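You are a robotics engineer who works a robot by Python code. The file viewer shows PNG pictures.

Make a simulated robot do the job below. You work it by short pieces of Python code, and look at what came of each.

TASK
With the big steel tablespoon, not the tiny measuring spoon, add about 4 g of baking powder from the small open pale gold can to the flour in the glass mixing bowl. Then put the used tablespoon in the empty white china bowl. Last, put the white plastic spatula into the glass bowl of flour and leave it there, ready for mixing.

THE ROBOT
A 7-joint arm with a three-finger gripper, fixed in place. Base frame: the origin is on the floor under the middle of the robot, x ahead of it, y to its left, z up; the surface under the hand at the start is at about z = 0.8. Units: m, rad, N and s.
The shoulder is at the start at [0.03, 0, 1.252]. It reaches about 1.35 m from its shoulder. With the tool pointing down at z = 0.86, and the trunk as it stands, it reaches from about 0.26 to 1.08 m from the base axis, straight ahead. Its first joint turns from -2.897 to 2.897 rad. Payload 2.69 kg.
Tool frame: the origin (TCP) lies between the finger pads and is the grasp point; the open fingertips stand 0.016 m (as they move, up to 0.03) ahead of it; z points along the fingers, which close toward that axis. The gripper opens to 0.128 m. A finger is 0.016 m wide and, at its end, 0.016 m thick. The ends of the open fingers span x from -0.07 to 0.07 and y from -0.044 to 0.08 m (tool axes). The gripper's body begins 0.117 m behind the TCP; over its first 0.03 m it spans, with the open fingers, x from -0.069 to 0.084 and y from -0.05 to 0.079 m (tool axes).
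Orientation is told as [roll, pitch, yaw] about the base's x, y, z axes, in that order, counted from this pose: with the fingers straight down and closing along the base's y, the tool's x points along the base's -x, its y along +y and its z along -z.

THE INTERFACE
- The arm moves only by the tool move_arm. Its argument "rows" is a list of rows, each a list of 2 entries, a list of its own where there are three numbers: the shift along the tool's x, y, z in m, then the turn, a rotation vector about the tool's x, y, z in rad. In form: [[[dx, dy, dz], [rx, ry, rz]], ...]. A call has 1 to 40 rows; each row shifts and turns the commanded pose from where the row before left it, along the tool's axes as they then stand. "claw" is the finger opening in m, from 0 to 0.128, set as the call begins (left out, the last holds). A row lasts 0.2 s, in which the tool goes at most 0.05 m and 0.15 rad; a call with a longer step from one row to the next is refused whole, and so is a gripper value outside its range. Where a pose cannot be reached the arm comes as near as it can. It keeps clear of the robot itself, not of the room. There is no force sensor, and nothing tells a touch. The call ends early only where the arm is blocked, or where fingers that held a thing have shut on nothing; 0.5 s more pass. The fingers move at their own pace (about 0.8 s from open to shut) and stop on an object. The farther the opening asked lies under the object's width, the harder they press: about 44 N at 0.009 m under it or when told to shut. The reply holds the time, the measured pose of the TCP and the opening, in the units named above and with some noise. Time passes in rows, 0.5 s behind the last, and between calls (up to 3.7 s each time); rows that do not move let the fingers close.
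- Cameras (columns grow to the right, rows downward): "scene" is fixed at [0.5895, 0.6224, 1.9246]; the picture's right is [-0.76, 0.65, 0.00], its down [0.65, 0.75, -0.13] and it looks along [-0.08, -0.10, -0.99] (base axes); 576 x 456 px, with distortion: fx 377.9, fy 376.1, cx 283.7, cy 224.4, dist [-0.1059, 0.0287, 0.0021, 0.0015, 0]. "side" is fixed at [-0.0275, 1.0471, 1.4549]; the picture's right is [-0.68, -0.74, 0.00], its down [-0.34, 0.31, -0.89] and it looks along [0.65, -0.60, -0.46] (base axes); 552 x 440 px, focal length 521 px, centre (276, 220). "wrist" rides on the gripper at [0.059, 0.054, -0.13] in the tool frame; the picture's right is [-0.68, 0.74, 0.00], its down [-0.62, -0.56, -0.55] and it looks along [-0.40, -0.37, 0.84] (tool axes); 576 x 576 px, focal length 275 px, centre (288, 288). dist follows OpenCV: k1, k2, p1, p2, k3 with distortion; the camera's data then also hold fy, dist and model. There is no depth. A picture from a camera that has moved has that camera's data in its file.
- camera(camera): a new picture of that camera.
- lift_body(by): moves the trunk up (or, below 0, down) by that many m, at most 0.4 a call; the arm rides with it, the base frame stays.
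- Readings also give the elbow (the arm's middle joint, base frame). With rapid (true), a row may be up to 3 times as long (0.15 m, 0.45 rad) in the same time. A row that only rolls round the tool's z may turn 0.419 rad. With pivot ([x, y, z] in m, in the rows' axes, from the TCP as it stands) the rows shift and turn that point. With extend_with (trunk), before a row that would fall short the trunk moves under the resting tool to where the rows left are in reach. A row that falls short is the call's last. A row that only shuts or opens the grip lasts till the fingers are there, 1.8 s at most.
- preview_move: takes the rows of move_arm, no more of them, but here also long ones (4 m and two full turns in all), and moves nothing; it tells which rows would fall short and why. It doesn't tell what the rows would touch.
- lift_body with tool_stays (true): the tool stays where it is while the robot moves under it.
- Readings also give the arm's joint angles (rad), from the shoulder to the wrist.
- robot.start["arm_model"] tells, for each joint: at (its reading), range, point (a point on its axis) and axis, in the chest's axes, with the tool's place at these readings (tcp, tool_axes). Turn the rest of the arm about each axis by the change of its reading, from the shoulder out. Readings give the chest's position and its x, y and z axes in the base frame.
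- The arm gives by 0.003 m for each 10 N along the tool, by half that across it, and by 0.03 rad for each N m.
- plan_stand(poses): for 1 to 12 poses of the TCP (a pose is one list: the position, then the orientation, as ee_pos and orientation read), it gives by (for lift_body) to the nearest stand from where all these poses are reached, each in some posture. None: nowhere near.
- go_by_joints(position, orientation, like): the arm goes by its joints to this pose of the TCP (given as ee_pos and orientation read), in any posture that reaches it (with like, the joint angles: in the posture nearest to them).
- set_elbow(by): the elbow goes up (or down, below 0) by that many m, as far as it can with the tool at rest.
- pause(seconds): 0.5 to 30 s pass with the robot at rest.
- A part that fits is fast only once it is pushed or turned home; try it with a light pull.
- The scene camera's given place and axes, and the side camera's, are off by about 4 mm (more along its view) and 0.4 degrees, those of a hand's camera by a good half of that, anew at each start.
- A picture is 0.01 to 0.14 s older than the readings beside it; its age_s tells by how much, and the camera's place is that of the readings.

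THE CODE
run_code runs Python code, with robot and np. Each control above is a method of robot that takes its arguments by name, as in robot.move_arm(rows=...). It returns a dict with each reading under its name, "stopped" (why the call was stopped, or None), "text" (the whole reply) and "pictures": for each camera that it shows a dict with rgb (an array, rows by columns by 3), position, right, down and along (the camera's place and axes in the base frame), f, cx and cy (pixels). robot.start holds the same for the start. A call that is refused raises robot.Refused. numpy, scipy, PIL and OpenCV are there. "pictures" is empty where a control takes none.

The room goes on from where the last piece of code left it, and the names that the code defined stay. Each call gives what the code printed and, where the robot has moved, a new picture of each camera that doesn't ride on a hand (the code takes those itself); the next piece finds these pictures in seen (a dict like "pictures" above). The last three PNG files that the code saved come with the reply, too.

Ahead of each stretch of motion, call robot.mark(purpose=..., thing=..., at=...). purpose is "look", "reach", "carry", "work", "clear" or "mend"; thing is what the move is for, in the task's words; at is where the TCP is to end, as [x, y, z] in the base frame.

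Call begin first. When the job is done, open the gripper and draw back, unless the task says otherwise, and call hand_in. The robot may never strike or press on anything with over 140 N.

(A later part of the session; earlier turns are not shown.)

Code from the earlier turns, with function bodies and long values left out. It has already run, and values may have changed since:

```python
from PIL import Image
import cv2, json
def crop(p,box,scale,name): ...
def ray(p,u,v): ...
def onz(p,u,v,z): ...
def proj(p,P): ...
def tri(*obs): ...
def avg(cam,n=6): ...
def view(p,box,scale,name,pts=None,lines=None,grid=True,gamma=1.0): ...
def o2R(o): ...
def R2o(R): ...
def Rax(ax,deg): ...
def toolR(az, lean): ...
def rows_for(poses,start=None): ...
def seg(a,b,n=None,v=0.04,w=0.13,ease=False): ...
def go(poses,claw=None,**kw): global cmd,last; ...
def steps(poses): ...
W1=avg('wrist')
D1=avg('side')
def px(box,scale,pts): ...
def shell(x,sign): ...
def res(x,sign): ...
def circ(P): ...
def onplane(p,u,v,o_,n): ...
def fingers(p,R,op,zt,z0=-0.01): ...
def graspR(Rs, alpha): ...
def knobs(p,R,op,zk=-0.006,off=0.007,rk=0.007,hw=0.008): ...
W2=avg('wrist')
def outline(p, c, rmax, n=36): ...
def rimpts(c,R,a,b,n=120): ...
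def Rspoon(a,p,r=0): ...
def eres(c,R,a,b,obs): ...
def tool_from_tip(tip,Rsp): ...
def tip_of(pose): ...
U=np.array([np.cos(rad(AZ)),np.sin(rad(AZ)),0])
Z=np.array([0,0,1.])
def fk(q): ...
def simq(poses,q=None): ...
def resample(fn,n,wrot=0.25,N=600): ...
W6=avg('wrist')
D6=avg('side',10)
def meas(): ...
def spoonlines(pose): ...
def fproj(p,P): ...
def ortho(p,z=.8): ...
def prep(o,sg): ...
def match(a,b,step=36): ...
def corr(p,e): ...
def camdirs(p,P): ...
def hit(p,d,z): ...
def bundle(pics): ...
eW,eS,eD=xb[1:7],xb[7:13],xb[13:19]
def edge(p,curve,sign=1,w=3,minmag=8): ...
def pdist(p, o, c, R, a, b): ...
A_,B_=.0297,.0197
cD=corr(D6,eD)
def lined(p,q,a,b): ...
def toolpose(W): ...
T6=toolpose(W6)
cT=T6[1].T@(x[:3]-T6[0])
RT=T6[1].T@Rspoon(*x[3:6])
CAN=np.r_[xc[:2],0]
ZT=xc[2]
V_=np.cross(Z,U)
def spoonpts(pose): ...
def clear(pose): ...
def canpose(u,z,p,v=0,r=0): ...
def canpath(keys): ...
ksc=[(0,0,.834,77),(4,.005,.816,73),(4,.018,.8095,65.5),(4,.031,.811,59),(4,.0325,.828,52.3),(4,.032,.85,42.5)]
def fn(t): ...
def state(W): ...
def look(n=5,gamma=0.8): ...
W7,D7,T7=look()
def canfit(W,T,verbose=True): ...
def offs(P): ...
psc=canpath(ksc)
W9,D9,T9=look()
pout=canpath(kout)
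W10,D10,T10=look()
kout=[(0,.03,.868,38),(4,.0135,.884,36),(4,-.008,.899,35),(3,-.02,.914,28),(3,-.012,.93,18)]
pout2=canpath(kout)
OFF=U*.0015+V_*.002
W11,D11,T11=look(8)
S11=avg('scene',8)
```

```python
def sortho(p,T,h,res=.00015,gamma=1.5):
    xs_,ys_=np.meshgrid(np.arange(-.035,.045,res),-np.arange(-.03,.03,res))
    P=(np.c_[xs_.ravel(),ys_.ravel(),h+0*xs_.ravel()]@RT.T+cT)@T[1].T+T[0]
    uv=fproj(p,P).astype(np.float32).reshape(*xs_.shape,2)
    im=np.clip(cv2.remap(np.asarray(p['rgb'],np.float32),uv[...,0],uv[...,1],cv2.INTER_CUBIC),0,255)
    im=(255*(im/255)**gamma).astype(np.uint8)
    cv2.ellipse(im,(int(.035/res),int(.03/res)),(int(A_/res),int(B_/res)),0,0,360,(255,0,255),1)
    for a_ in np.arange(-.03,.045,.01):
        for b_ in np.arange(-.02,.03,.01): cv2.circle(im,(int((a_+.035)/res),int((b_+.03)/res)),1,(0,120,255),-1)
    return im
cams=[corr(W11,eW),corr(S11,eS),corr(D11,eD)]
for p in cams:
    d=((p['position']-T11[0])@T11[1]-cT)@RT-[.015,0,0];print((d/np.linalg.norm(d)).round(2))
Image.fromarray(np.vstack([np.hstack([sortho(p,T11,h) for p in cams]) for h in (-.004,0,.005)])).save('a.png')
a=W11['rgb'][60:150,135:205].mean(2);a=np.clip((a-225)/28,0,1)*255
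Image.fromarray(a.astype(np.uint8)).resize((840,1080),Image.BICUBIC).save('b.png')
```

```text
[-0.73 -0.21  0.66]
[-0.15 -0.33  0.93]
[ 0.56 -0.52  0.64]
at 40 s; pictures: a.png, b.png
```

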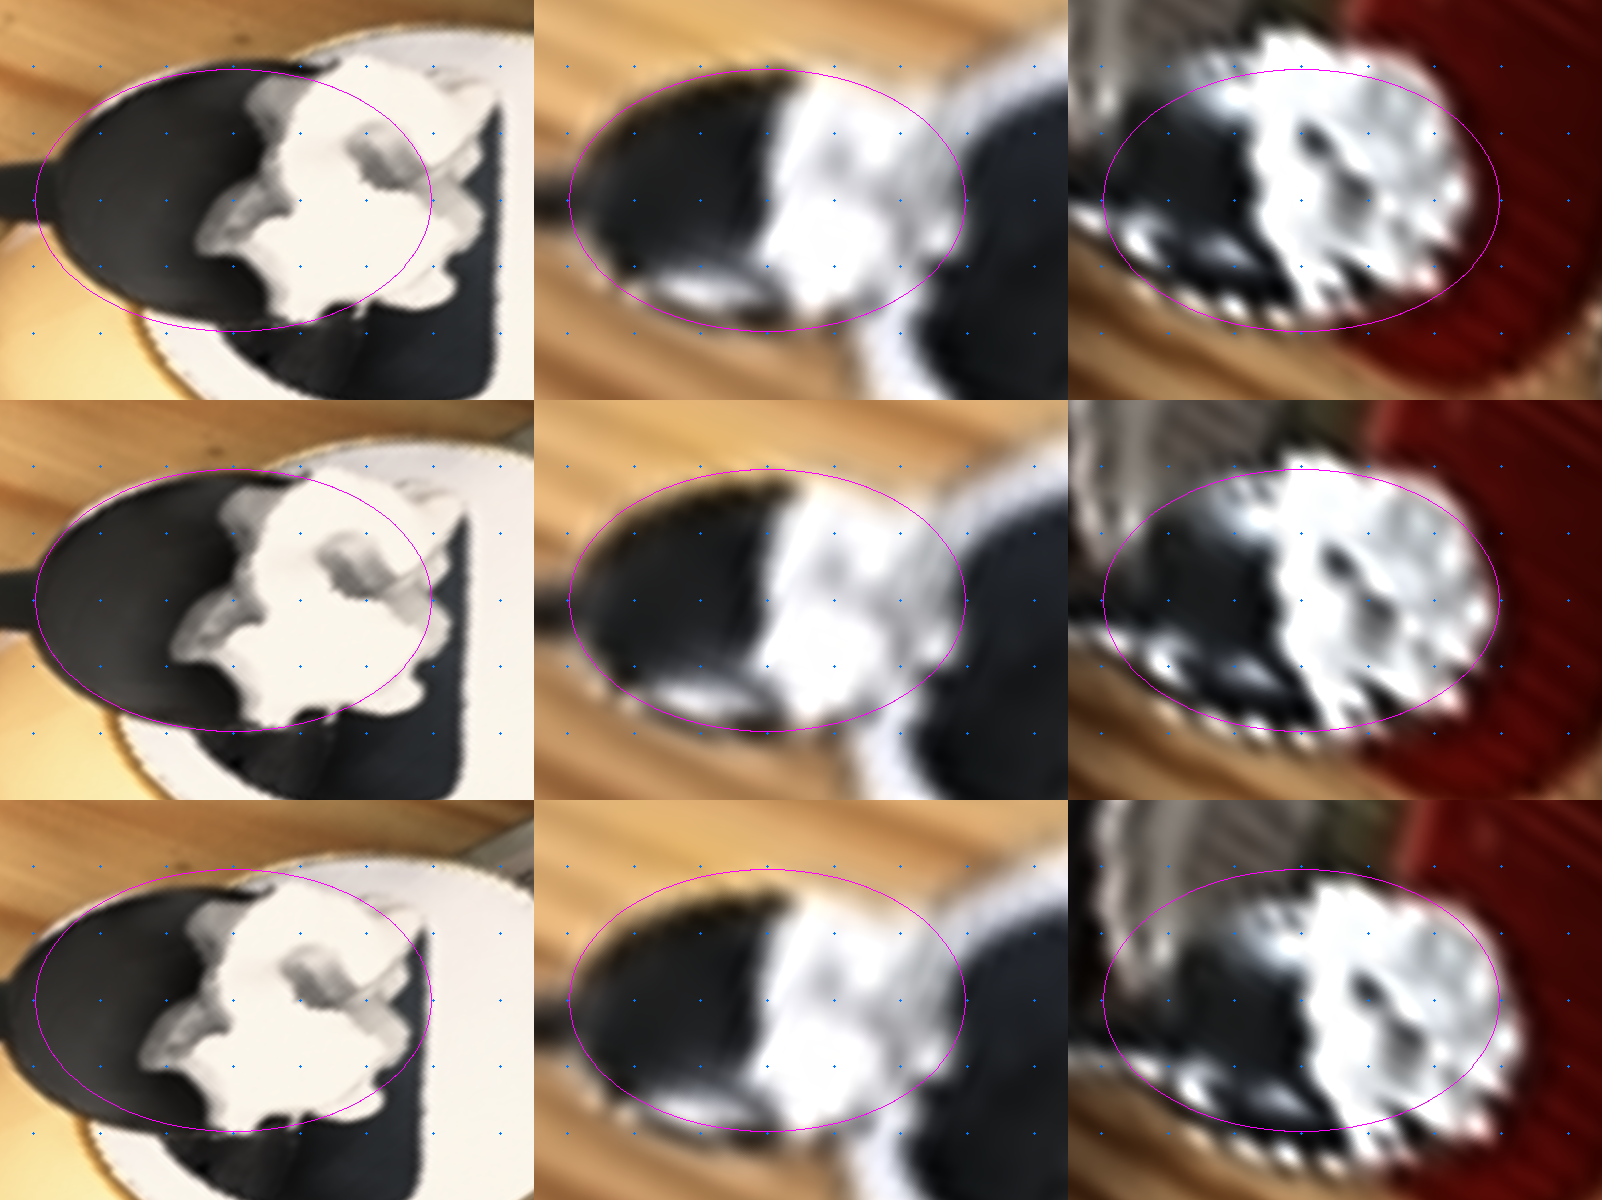

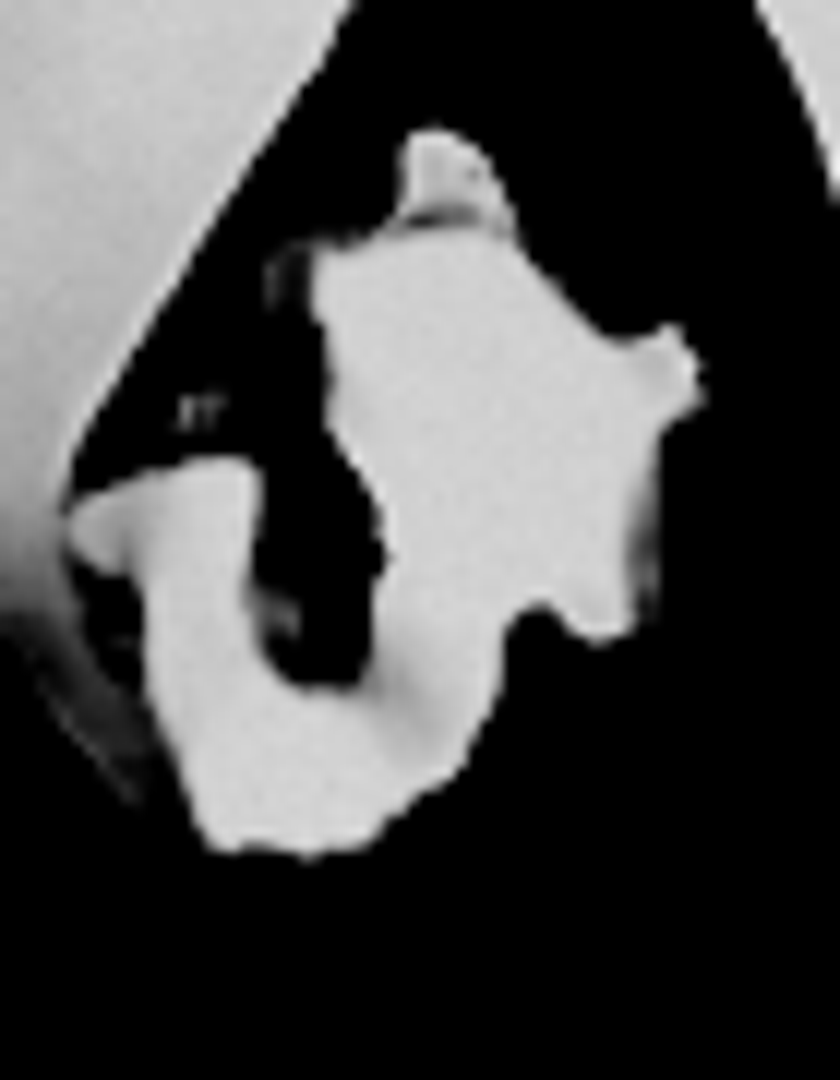

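```python
def prof(T,d,kind):
    t=np.linspace(-1,1,41);z=-d*(np.sqrt(1-t*t) if kind=='e' else 1-t*t)
    return (np.c_[A_*t,0*t,z]@RT.T+cT)@T[1].T+T[0]
bg=D1['rgb'];df=dict(cD);df['rgb']=np.clip(np.abs(D6['rgb']-bg*np.median(D6['rgb'][172:188,330:380]/bg[172:188,330:380]))*4,0,255)
view(cD,(332,172,368,202),22,'t1.png',lines=[prof(T6,.009,'e'),prof(T6,.009,'p'),spoonlines(T6)[0]],gamma=.7,grid=False)
view(df,(332,172,368,202),22,'t2.png',lines=[prof(T6,.009,'e'),prof(T6,.009,'p')],grid=False)
Image.fromarray(np.hstack([np.array(Image.open('t1.png')),np.array(Image.open('t2.png'))])).save('a.png')
polW=px((135,60),9,[(320,83),(370,115),(405,185),(465,238),(510,232),(545,300),(518,370),(515,460),(555,530),(520,575),(450,597),(385,585),(345,630),(330,710),(290,725),(250,700),(215,650),(165,650),(110,520),(60,440),(50,385),(115,335),(135,290),(185,278),(190,195),(235,152),(288,152),(295,100)])
polS=px((150,160),18,[(315,325),(400,310),(470,320),(505,360),(532,410),(510,440),(470,470),(450,510),(410,528),(380,505),(338,497),(333,440),(312,380)])
polD=px((305,190),16,[(303,268),(340,222),(410,190),(480,185),(525,178),(548,225),(577,270),(560,315),(490,355),(390,352),(365,305),(325,295)])
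g=np.mgrid[-.015:.036:.0005,-.022:.022:.0005,-.01:.014:.0005].reshape(3,-1).T
P=(g@RT.T+cT)@T11[1].T+T11[0];ok=np.ones(len(g),bool)
for p,pol in zip(cams,(polW,polS,polD)):
    m=np.zeros((6000,6000),np.uint8);cv2.fillPoly(m,[(pol*10).astype(np.int32)],1);uv=(fproj(p,P)*10).astype(int);ok&=m[uv[:,1],uv[:,0]]>0
r2=np.clip(1-(g[:,0]/.029)**2-(g[:,1]/.019)**2,0,1)
for nm,fl in (('ell',-.008*np.sqrt(r2)),('par',-.008*r2)):
    print(nm,[(h,round((ok&(g[:,2]>fl)&(g[:,2]<h)).sum()*.125e-3,2)) for h in (0,.002,.004,.006,.014)])
H=np.where(ok,g[:,2],-.01).reshape(102,88,48).max(2)
print((H[26::6,::6].T[::-1]*1000).round(0))
view(W10,(135,60,235,175),9,'b.png',gamma=1,grid=False)
view(W11,(135,60,235,175),9,'c.png',gamma=4,grid=False)
```

```text
ell [(0, np.float64(3.87)), (0.002, np.float64(5.45)), (0.004, np.float64(6.96)), (0.006, np.float64(8.31)), (0.014, np.float64(11.46))]
par [(0, np.float64(3.03)), (0.002, np.float64(4.61)), (0.004, np.float64(6.11)), (0.006, np.float64(7.47)), (0.014, np.float64(10.62))]
[[-10. -10. -10. -10. -10. -10. -10. -10. -10. -10. -10. -10. -10.]
 [-10. -10. -10.  -1.  -3.  -4.  -5. -10. -10. -10. -10. -10. -10.]
 [-10. -10.   7.   6.   5.   3.   3.  -1. -10. -10. -10. -10. -10.]
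 [-10. -10.   7.  10.  12.  12.  10.   5.   1. -10. -10. -10. -10.]
 [-10.   5.   8.  10.  13.  14.  14.  12.   8.   5. -10. -10. -10.]
 [-10.   5.   8.  11.  14.  14.  14.  10.   8.   6. -10. -10. -10.]
 [-10.   6.   8.  12.  14.  14.  12.  10.   8.   5. -10. -10. -10.]
 [-10.   7.  10.  12.  14.  14.  12.   8.   6.   3.   1. -10. -10.]
 [-10.   6.  10.  12.  14.  14.  12.  10.   8.   5.   3. -10. -10.]
 [  1.   5.   9.  13.  14.  14.  13.  10.   8.   5.   3. -10. -10.]
 [-10.   4.   8.  12.  14.  14.  12.  10.   7.   3. -10. -10. -10.]
 [-10.   1.   7.  12.  14.  12.   9.   7. -10. -10. -10. -10. -10.]
 [-10. -10.   4.  10.  14.  12.  10. -10. -10. -10. -10. -10. -10.]
 [-10. -10. -10. -10.  13. -10. -10. -10. -10. -10. -10. -10. -10.]
 [-10. -10. -10. -10. -10. -10. -10. -10. -10. -10. -10. -10. -10.]]
at 40 s; pictures: a.png, b.png, c.png
```

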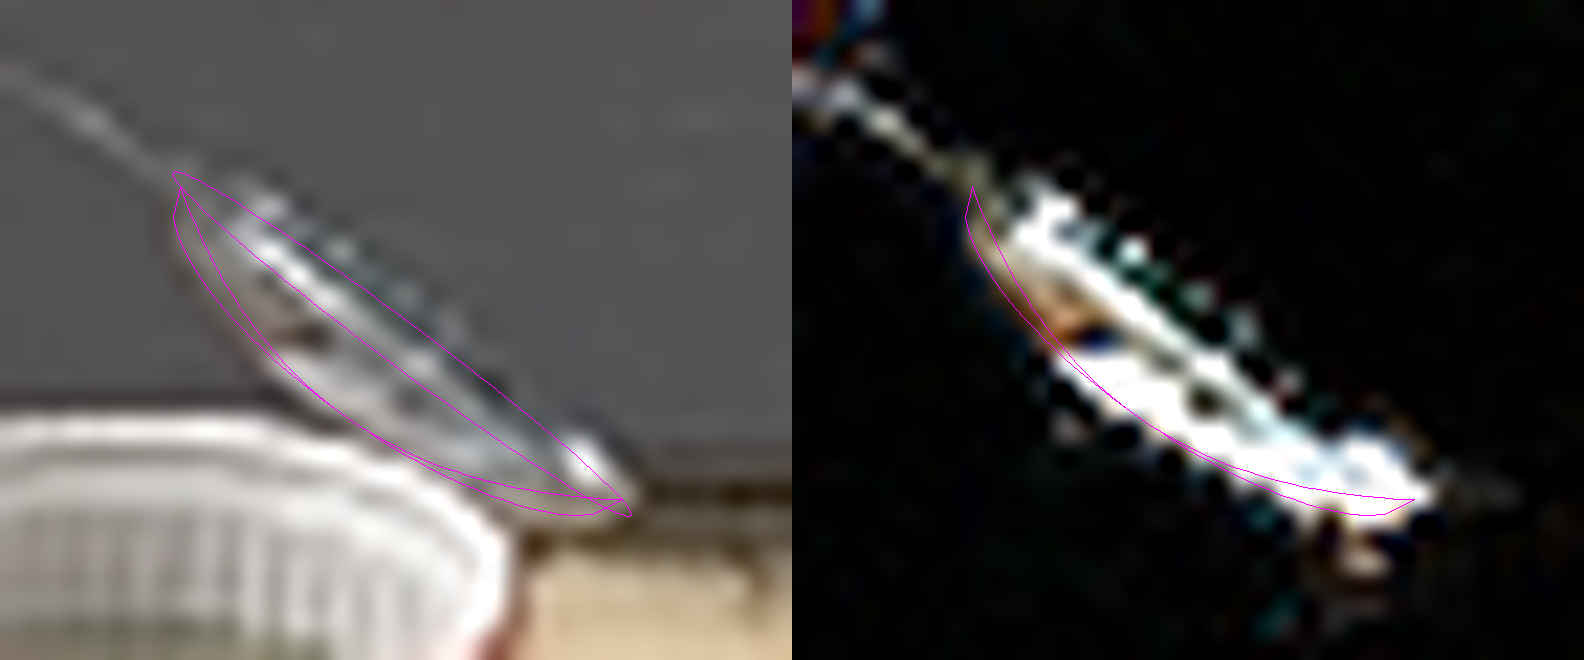

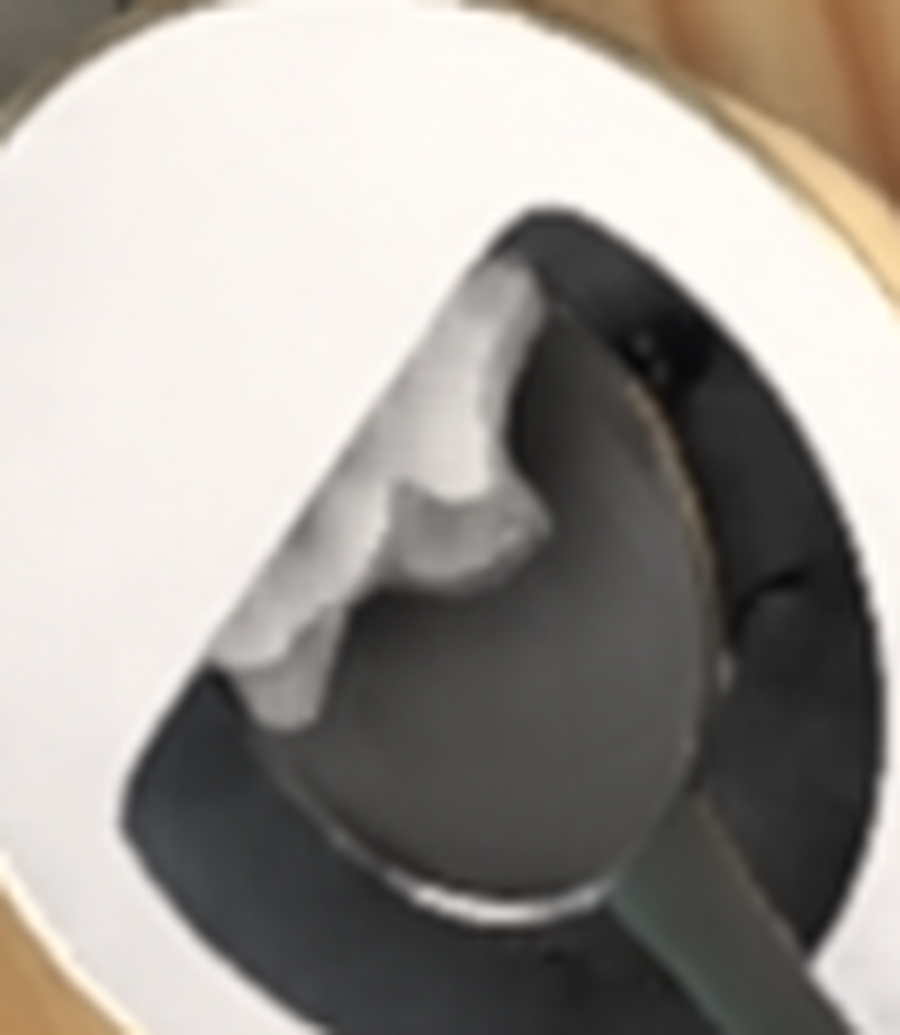

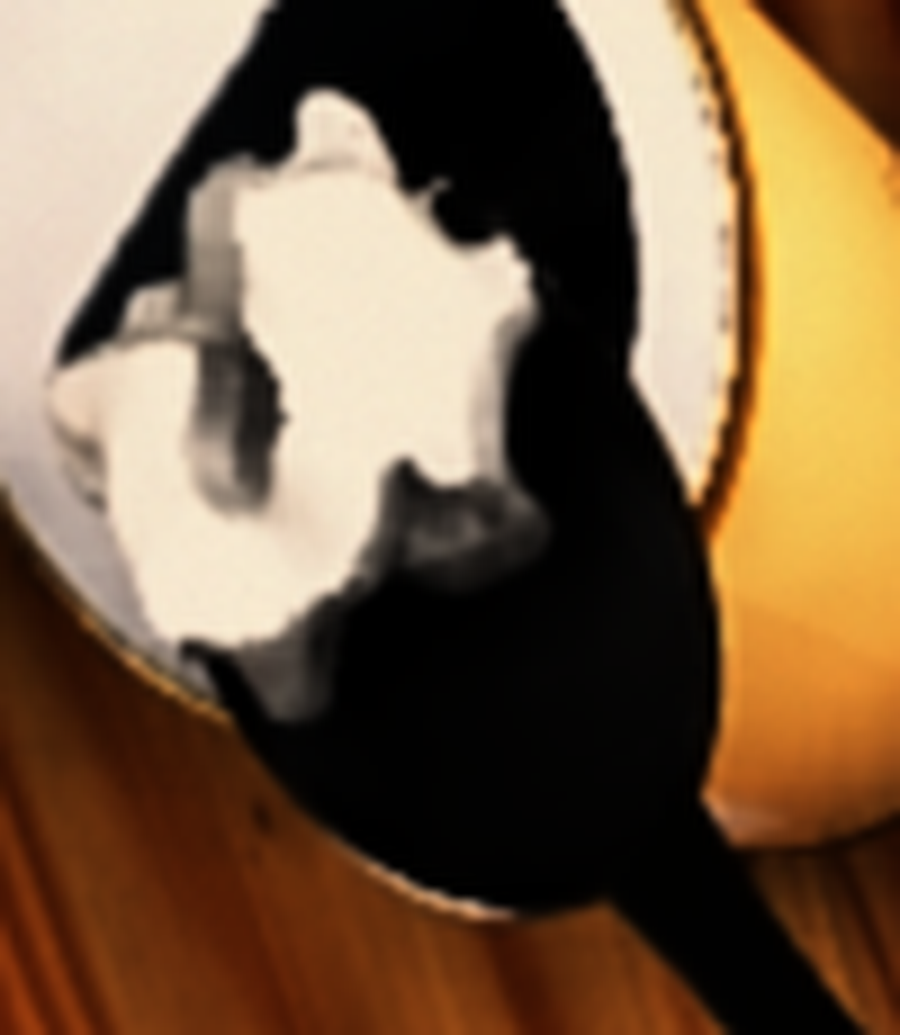

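```python
n=8;path=[]
for t in np.arange(1,n+1)/n:
    path.append(canpose(-.012+.016*t,.93+.07*(1-(1-t)**1.4),18-28*t))
path=offs(path)
for q in path: print(q[0].round(3),clear(q))
robot.mark(purpose='carry',thing='baking powder on the tablespoon',at=path[-1][0].tolist())
go(path)
W12,D12,T12=look(10);S12=avg('scene',10)
cams2=[corr(W12,eW),corr(S12,eS),corr(D12,eD)]
for p in cams2:
    d=((p['position']-T12[0])@T12[1]-cT)@RT-[.015,0,0];print((d/np.linalg.norm(d)).round(2))
view(W12,(135,60,235,175),9,'a.png',gamma=1.6,grid=False)
u,v=fproj(cams2[2],T12[0]+T12[1]@cT)[0].astype(int);box12=(u-20,v-16,u+22,v+14);print(box12)
view(cams2[2],box12,24,'b.png',gamma=1.,grid=False,lines=spoonlines(T12))
Image.fromarray(np.vstack([np.hstack([sortho(p,T12,h) for p in cams2[:2]]) for h in (0,.005)])).save('c.png')
```

```text
[0.783 0.203 0.987] [0.0415 1.     0.9379 0.9536]
[0.784 0.203 0.989] [0.0519 1.     0.9484 0.9549]
[0.784 0.203 0.99 ] [0.0613 1.     0.9579 0.9555]
[0.783 0.203 0.991] [0.0697 1.     0.9663 0.9552]
[0.782 0.204 0.99 ] [0.0768 1.     0.9735 0.9541]
[0.78  0.204 0.988] [0.0826 1.     0.9727 0.952 ]
[0.778 0.205 0.985] [0.0867 1.     0.9663 0.9486]
[0.775 0.205 0.979] [0.0882 1.     0.9576 0.9429]
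time: 42.3
ee_pos: [0.775, 0.2059, 0.9804]
orientation: [-0.014, 0.747, -0.313]
opening: 0.0221
joint angles: [-0.161, 1.054, 0.099, 1.075, 0.302, 1.607, 0.37]
elbow: [0.5341, 0.0783, 1.4593]
joints allow a turn about the tool's z of: [2.618, -3.316]
trunk travel left (down, up): [-0.199, 0.151]
chest position: [-0.0011, 0.0009, 1.2526]
chest axes: [[1.0, 0.0003, 0.0002], [-0.0003, 1.0, -0.0001], [-0.0002, 0.0001, 1.0]]
stopped None err [0.0001 0.0005 0.0012] [-0.001 -0.004 -0.002]
tip u,v,z [0.0034 0.     0.9988] cmd [0.0055 0.002  1.    ] [165.6  -9.8   0.1] [0.0872 1.     0.9572 0.9424]
[-0.73 -0.21  0.66]
[ 0.3  -0.35  0.89]
[ 0.8  -0.53  0.27]
(np.int64(313), np.int64(167), np.int64(355), np.int64(197))
at 42 s; pictures: scene, side, a.png, b.png, c.png
```

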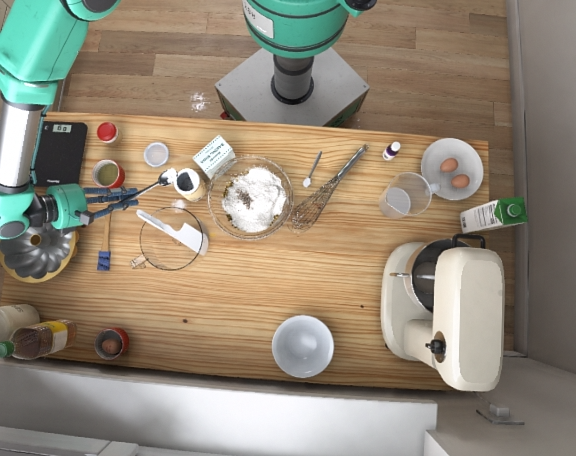

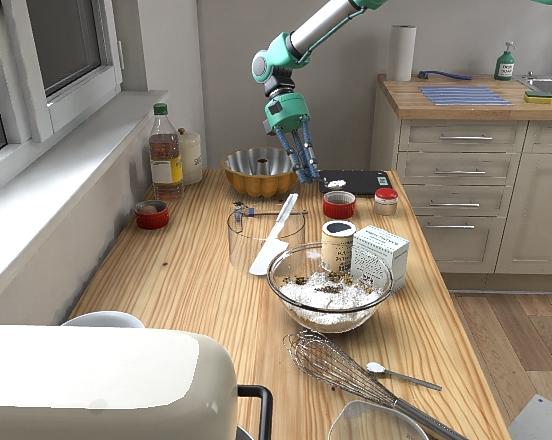

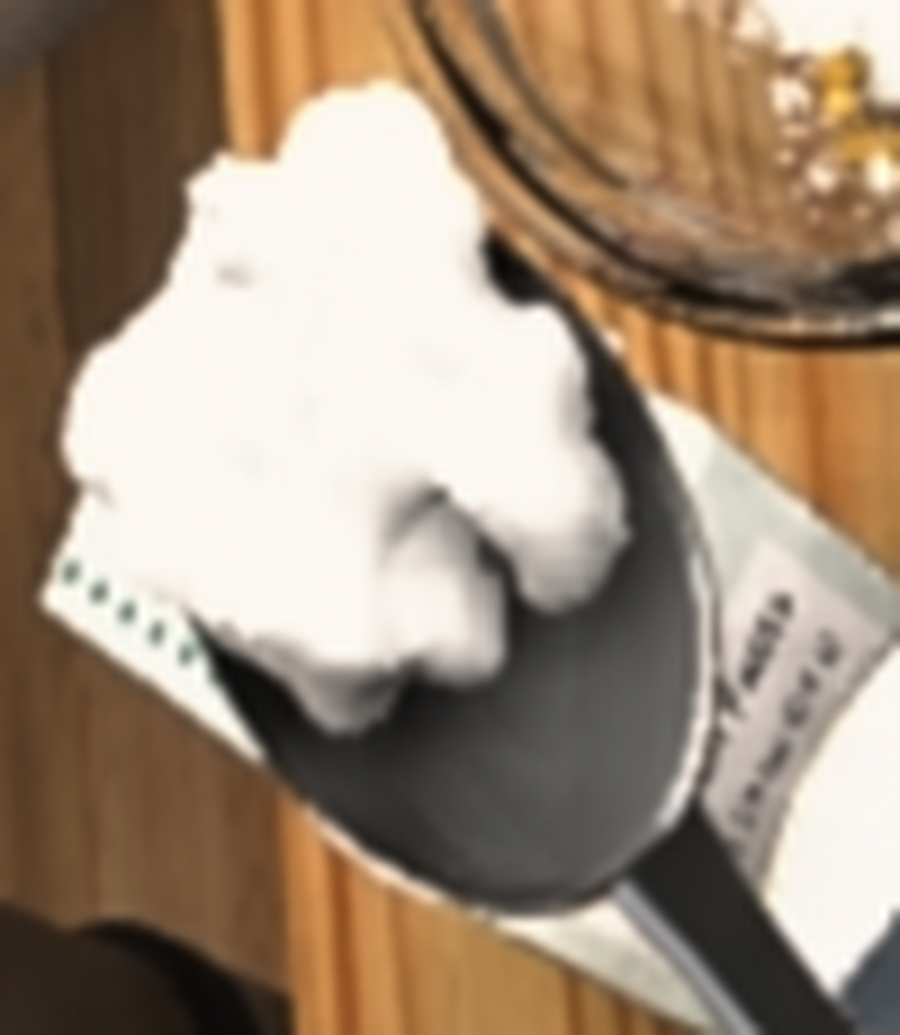

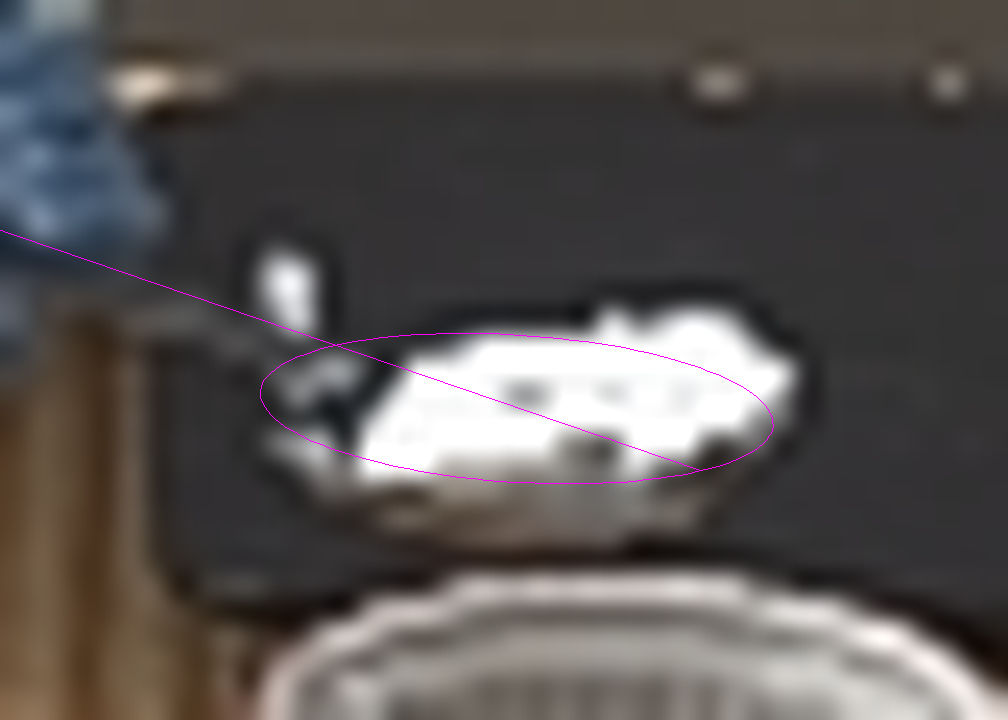

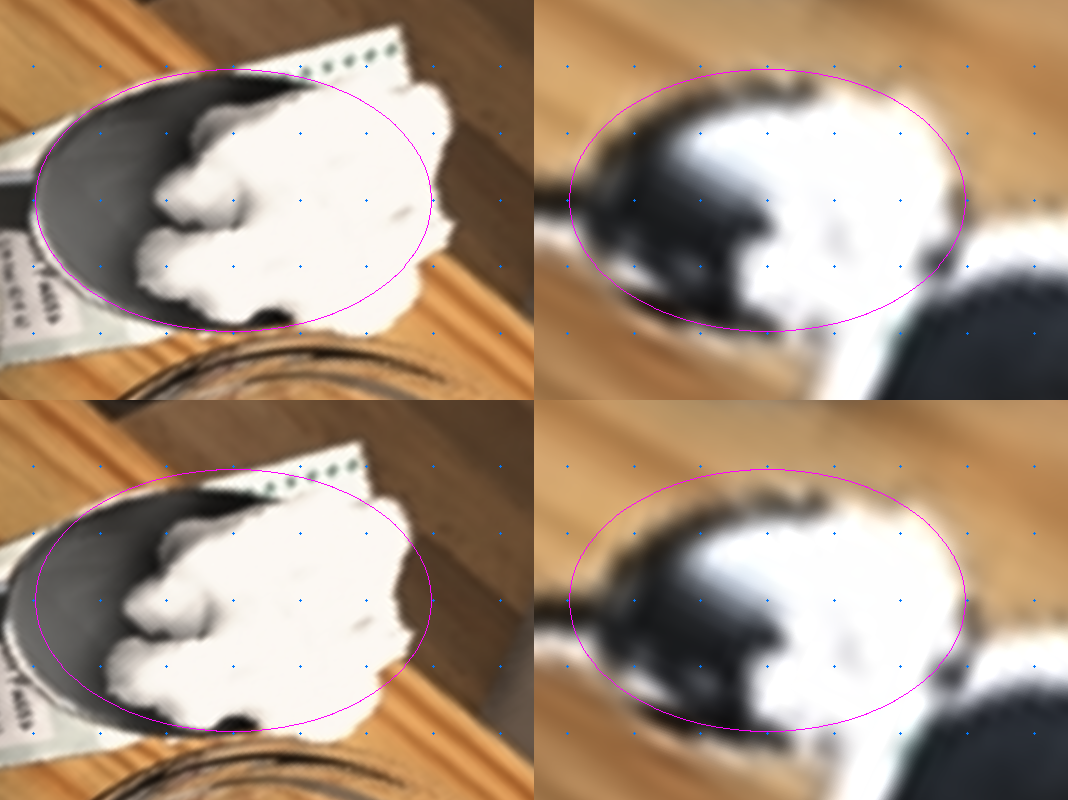

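```python
Wx=avg('wrist',30)
a=Wx['rgb'][60:150,135:215].mean(2);mx=np.percentile(a,97);print(mx,np.abs(Wx['rgb']-W12['rgb'])[60:150,135:215].max())
b=np.clip(1-np.log1p(np.clip(mx+.5-a,0,None))/np.log(200),0,1)*255
Image.fromarray(b.astype(np.uint8)).resize((960,1080),Image.BICUBIC).save('a.png')
def stretch(W,box,sc,lo,hi):
    a=W['rgb'][box[1]:box[3],box[0]:box[2]].mean(2);a=np.clip((a-lo)/(hi-lo),0,1)*255
    return np.array(Image.fromarray(a.astype(np.uint8)).resize((a.shape[1]*sc,a.shape[0]*sc),Image.BICUBIC))
Image.fromarray(np.vstack([np.hstack([stretch(W1,(350,125,440,215),6,30,130),stretch(W2,(365,150,455,240),6,30,140)]),np.hstack([stretch(W7,(95,15,185,105),6,20,110),stretch(W11,(135,15,225,105),6,10,80)])])).save('b.png')
view(W6,(280,0,480,170),5.5,'c.png',gamma=2.5,grid=False)
```

```text
251.19999999999996 4.033333333333331
at 42 s; pictures: a.png, b.png, c.png
```

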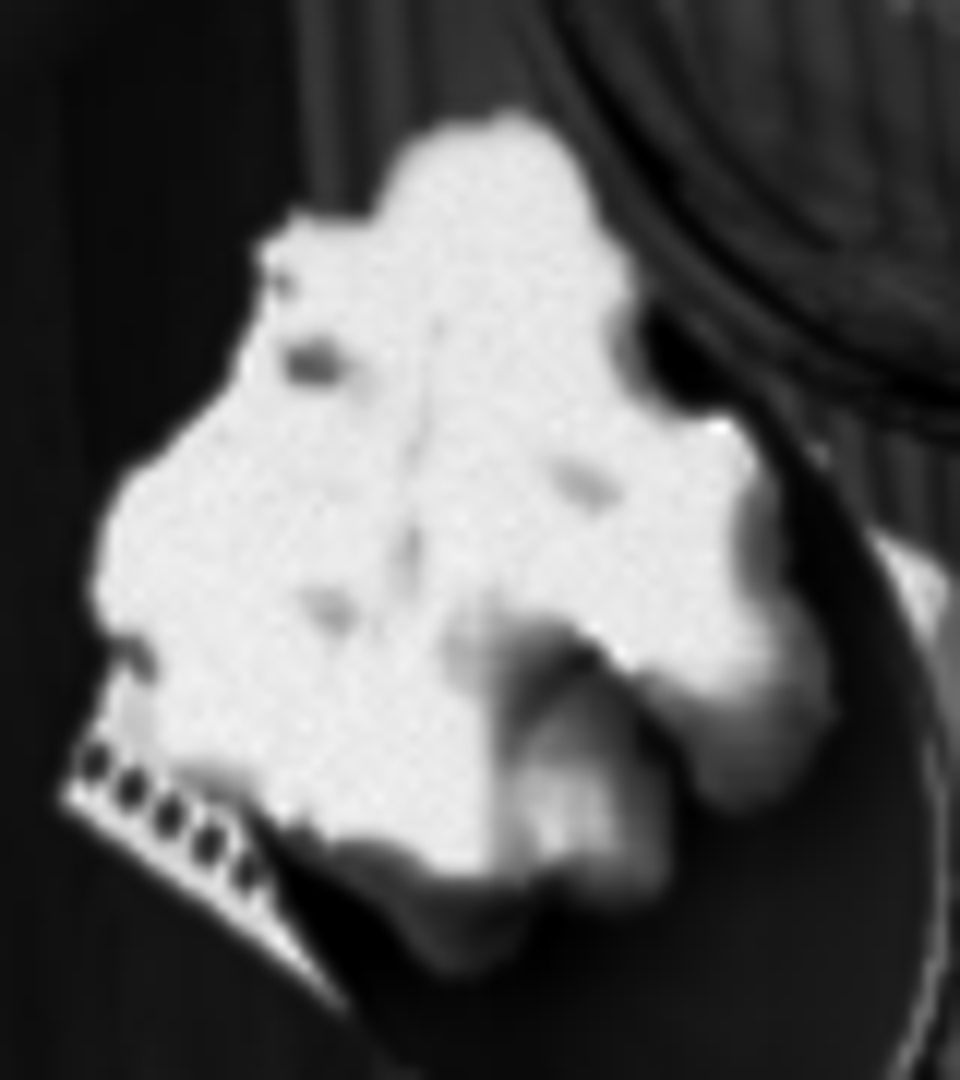

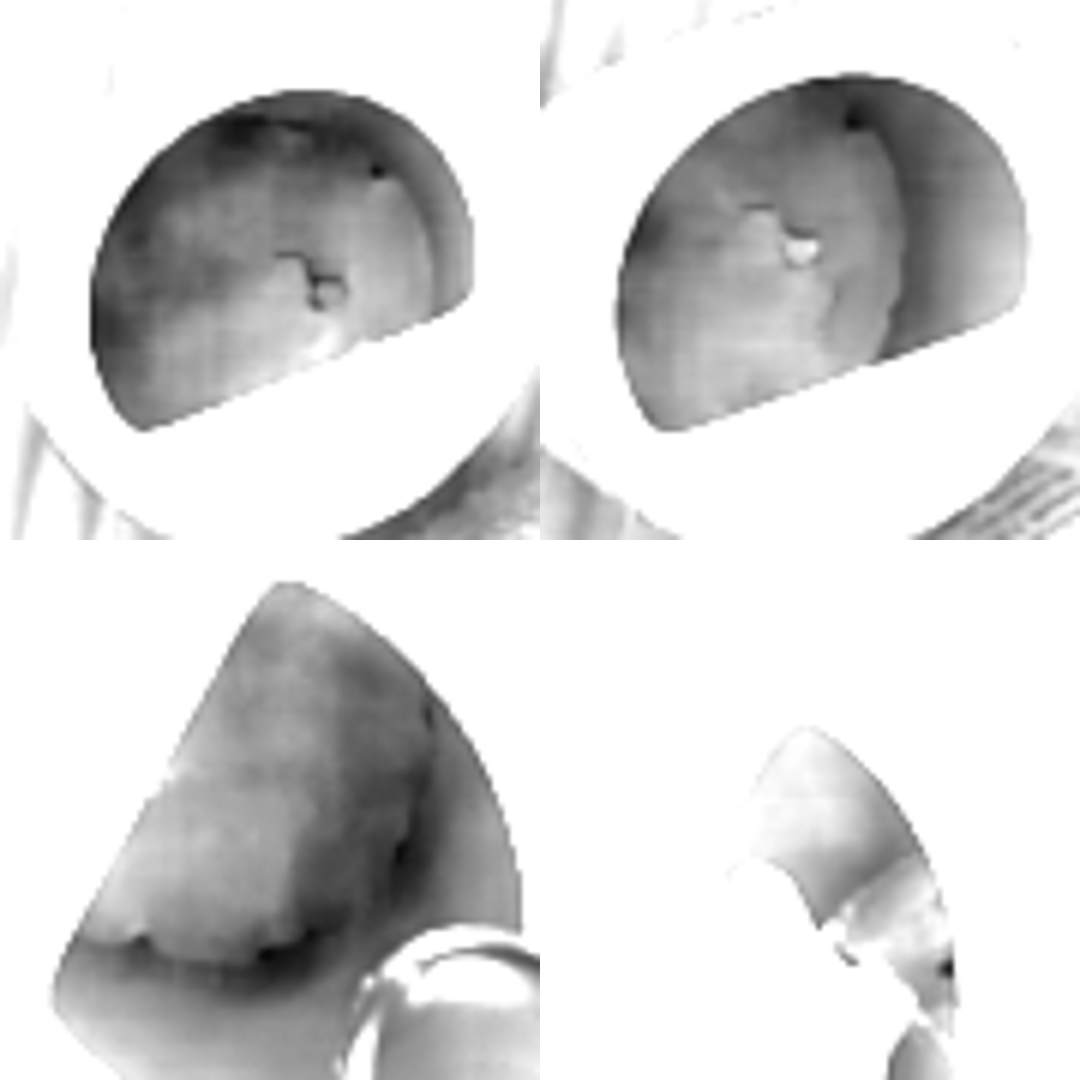

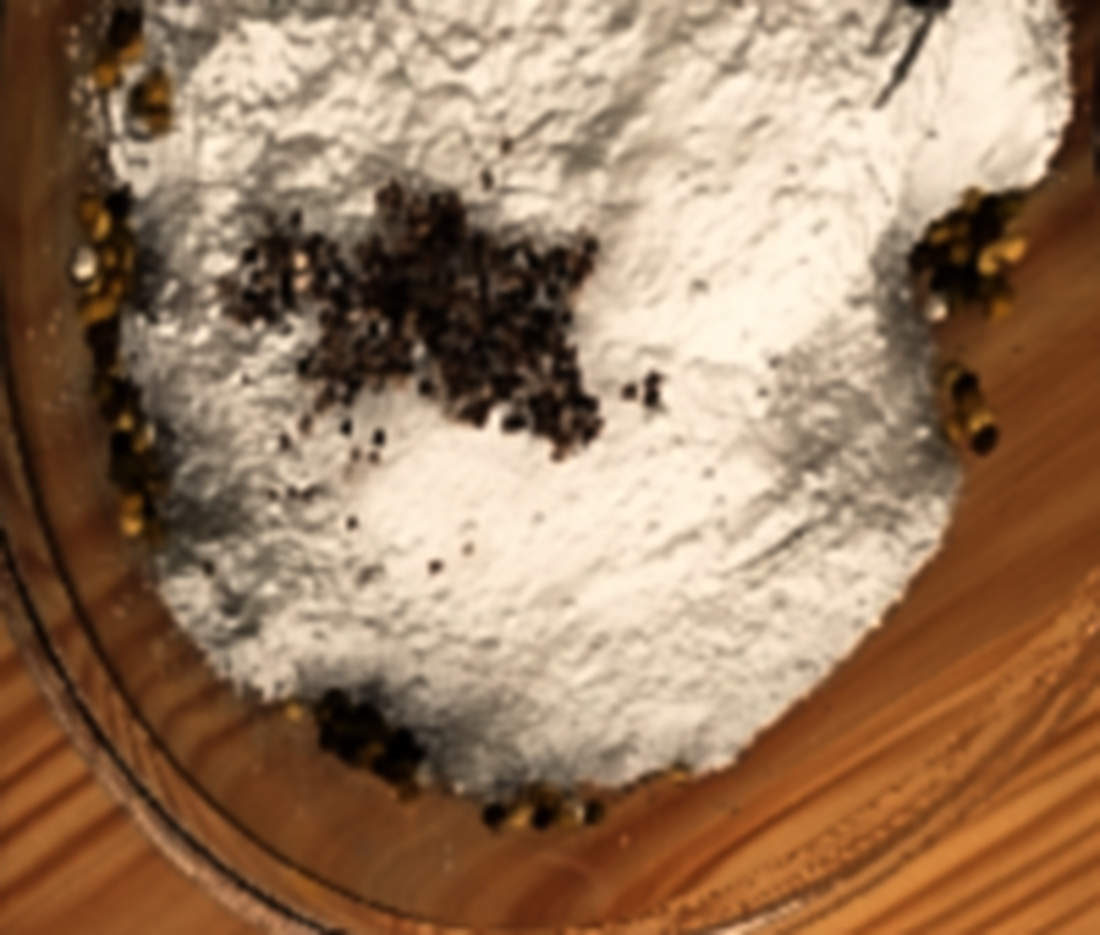

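```python
OFF=U*.0025+V_*.002
path=offs(canpath([(0,.004,1.0,-10),(4,-.004,.955,12),(4,-.006,.912,33),(4,-.005,.893,46)]))
for q in path: print(q[0].round(3),clear((q[0]-OFF,q[1])))
print(steps(path))
robot.mark(purpose='work',thing='baking powder on the tablespoon',at=path[-1][0].tolist())
go(path)
W13,D13,T13=look(5);canfit(W13,T13)
view(W13,(135,60,235,175),9,'a.png',gamma=1.6,grid=False)
view(D13,(310,195,370,245),16,'b.png',gamma=1.3,grid=False)
```

```text
[0.778 0.205 0.983] [0.0805 1.     0.9662 0.9467]
[0.78  0.204 0.987] [0.0721 1.     0.9688 0.9509]
[0.78  0.204 0.99 ] [0.0633 1.     0.9599 0.9552]
[0.778 0.205 0.994] [0.0542 1.     0.9505 0.9595]
[0.775 0.205 0.996] [0.0442 1.     0.9399 0.9637]
[0.77  0.207 0.998] [0.0338 1.     0.9287 0.9675]
[0.763 0.208 1.   ] [0.0245 1.     0.9184 0.9711]
[0.757 0.21  1.002] [0.0177 1.     0.9103 0.9747]
[0.751 0.212 1.004] [0.0129 1.     0.9043 0.9753]
[0.745 0.213 1.006] [0.009  1.     0.899  0.9756]
[0.739 0.215 1.007] [0.0066 0.0213 0.8948 0.9762]
[0.733 0.216 1.009] [0.0056 0.0173 0.8922 0.9774]
(12, np.float64(0.006855234325488619), np.float64(0.09823408714643794))
time: 45.2
ee_pos: [0.7345, 0.2187, 1.009]
orientation: [0.038, -0.228, -0.292]
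opening: 0.0221
joint angles: [-0.337, 0.433, 0.354, 1.723, -0.241, 0.438, 0.834]
elbow: [0.3549, 0.114, 1.665]
joints allow a turn about the tool's z of: [2.094, -3.84]
trunk travel left (down, up): [-0.199, 0.151]
chest position: [-0.0007, 0.0011, 1.2525]
chest axes: [[1.0, 0.0003, -0.0002], [-0.0003, 1.0, -0.0003], [0.0002, 0.0003, 1.0]]
stopped None err [ 0.0012  0.0027 -0.0005] [-0.003 -0.002  0.003]
tip u,v,z [-0.0038 -0.0002  0.8924] cmd [-0.0025  0.002   0.893 ] [165.9  46.    0.1] [0.0058 0.0179 0.8915 0.9768]
can shift [-0.0033  0.0003  0.0004] 85 8.0 tip rel can [-0.007  -0.0007  0.892 ] [0.0034 0.0139 0.8911 0.9763]
at 45 s; pictures: scene, side, a.png, b.png
```

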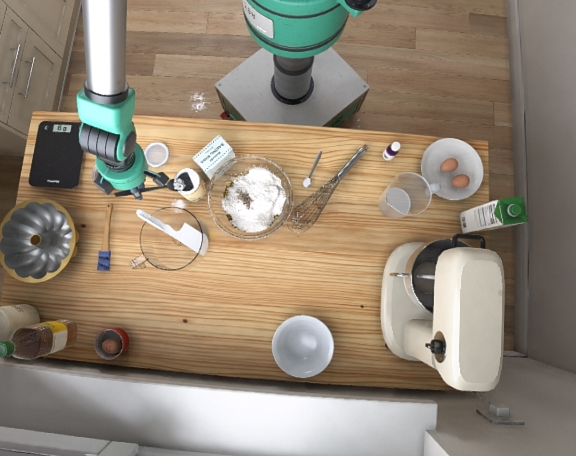

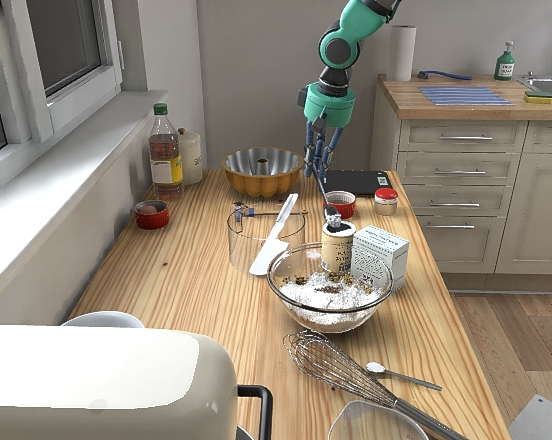

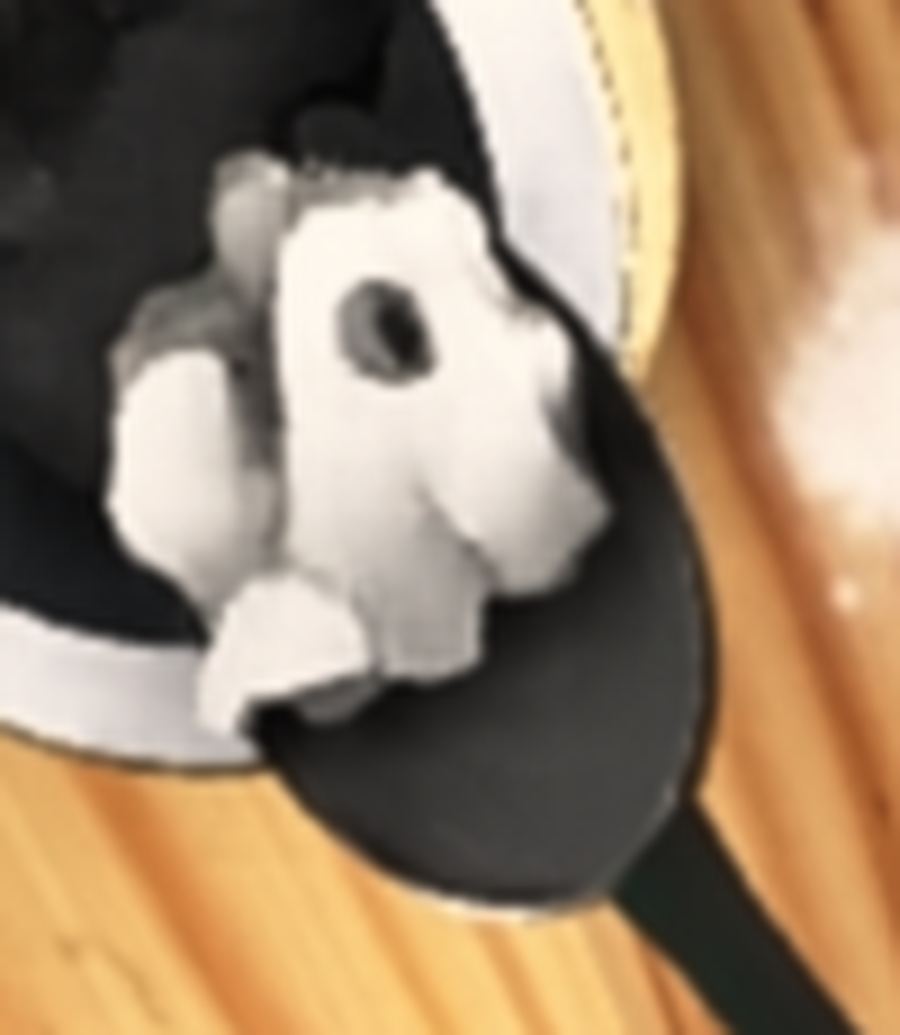

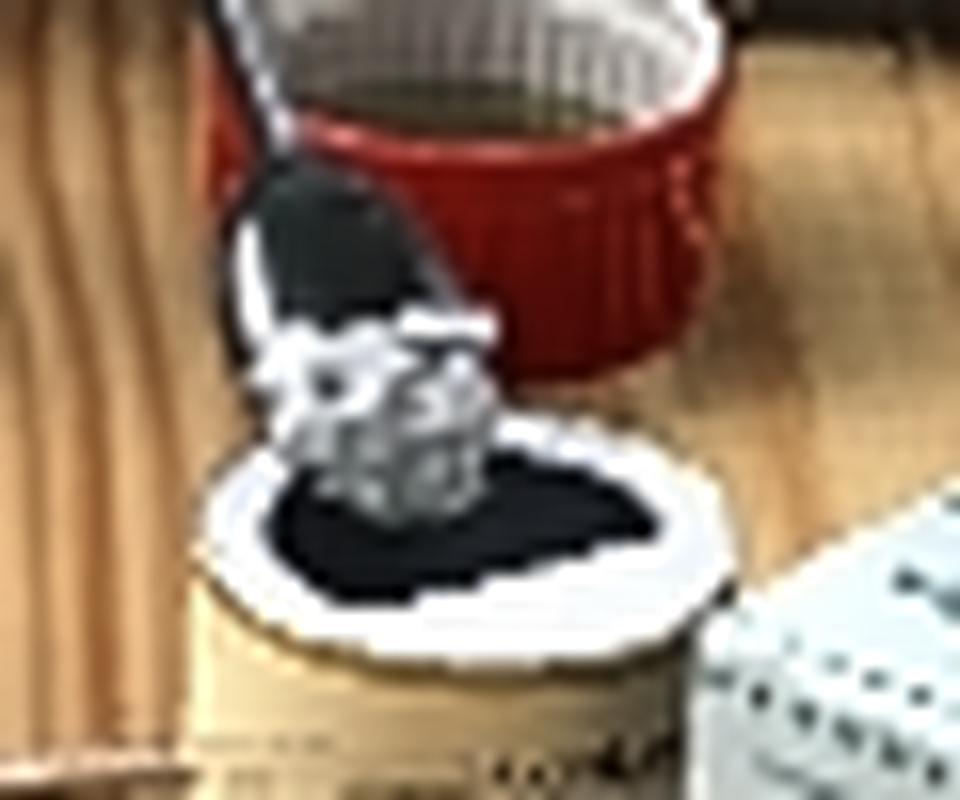

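```python
W13=avg('wrist',15);D13=avg('side',15);S13=avg('scene',15)
cams3=[corr(W13,eW),corr(S13,eS),corr(D13,eD)]
for p in cams3:
    d=((p['position']-T13[0])@T13[1]-cT)@RT-[.015,0,0];print((d/np.linalg.norm(d)).round(2))
Image.fromarray(np.vstack([np.hstack([sortho(p,T13,h) for p in cams3]) for h in (-.004,0,.004)])).save('a.png')
Image.fromarray(np.hstack([sortho(p,T,0,gamma=2.5) for p,T in ((cams[0],T11),(cams2[0],T12),(cams3[0],T13))])).save('b.png')
view(W13,(100,15,235,175),7,'c.png',gamma=.6,grid=False)
```

```text
[-0.73 -0.21  0.66]
[-0.58 -0.32  0.75]
[ 0.16 -0.52  0.84]
at 45 s; pictures: a.png, b.png, c.png
```

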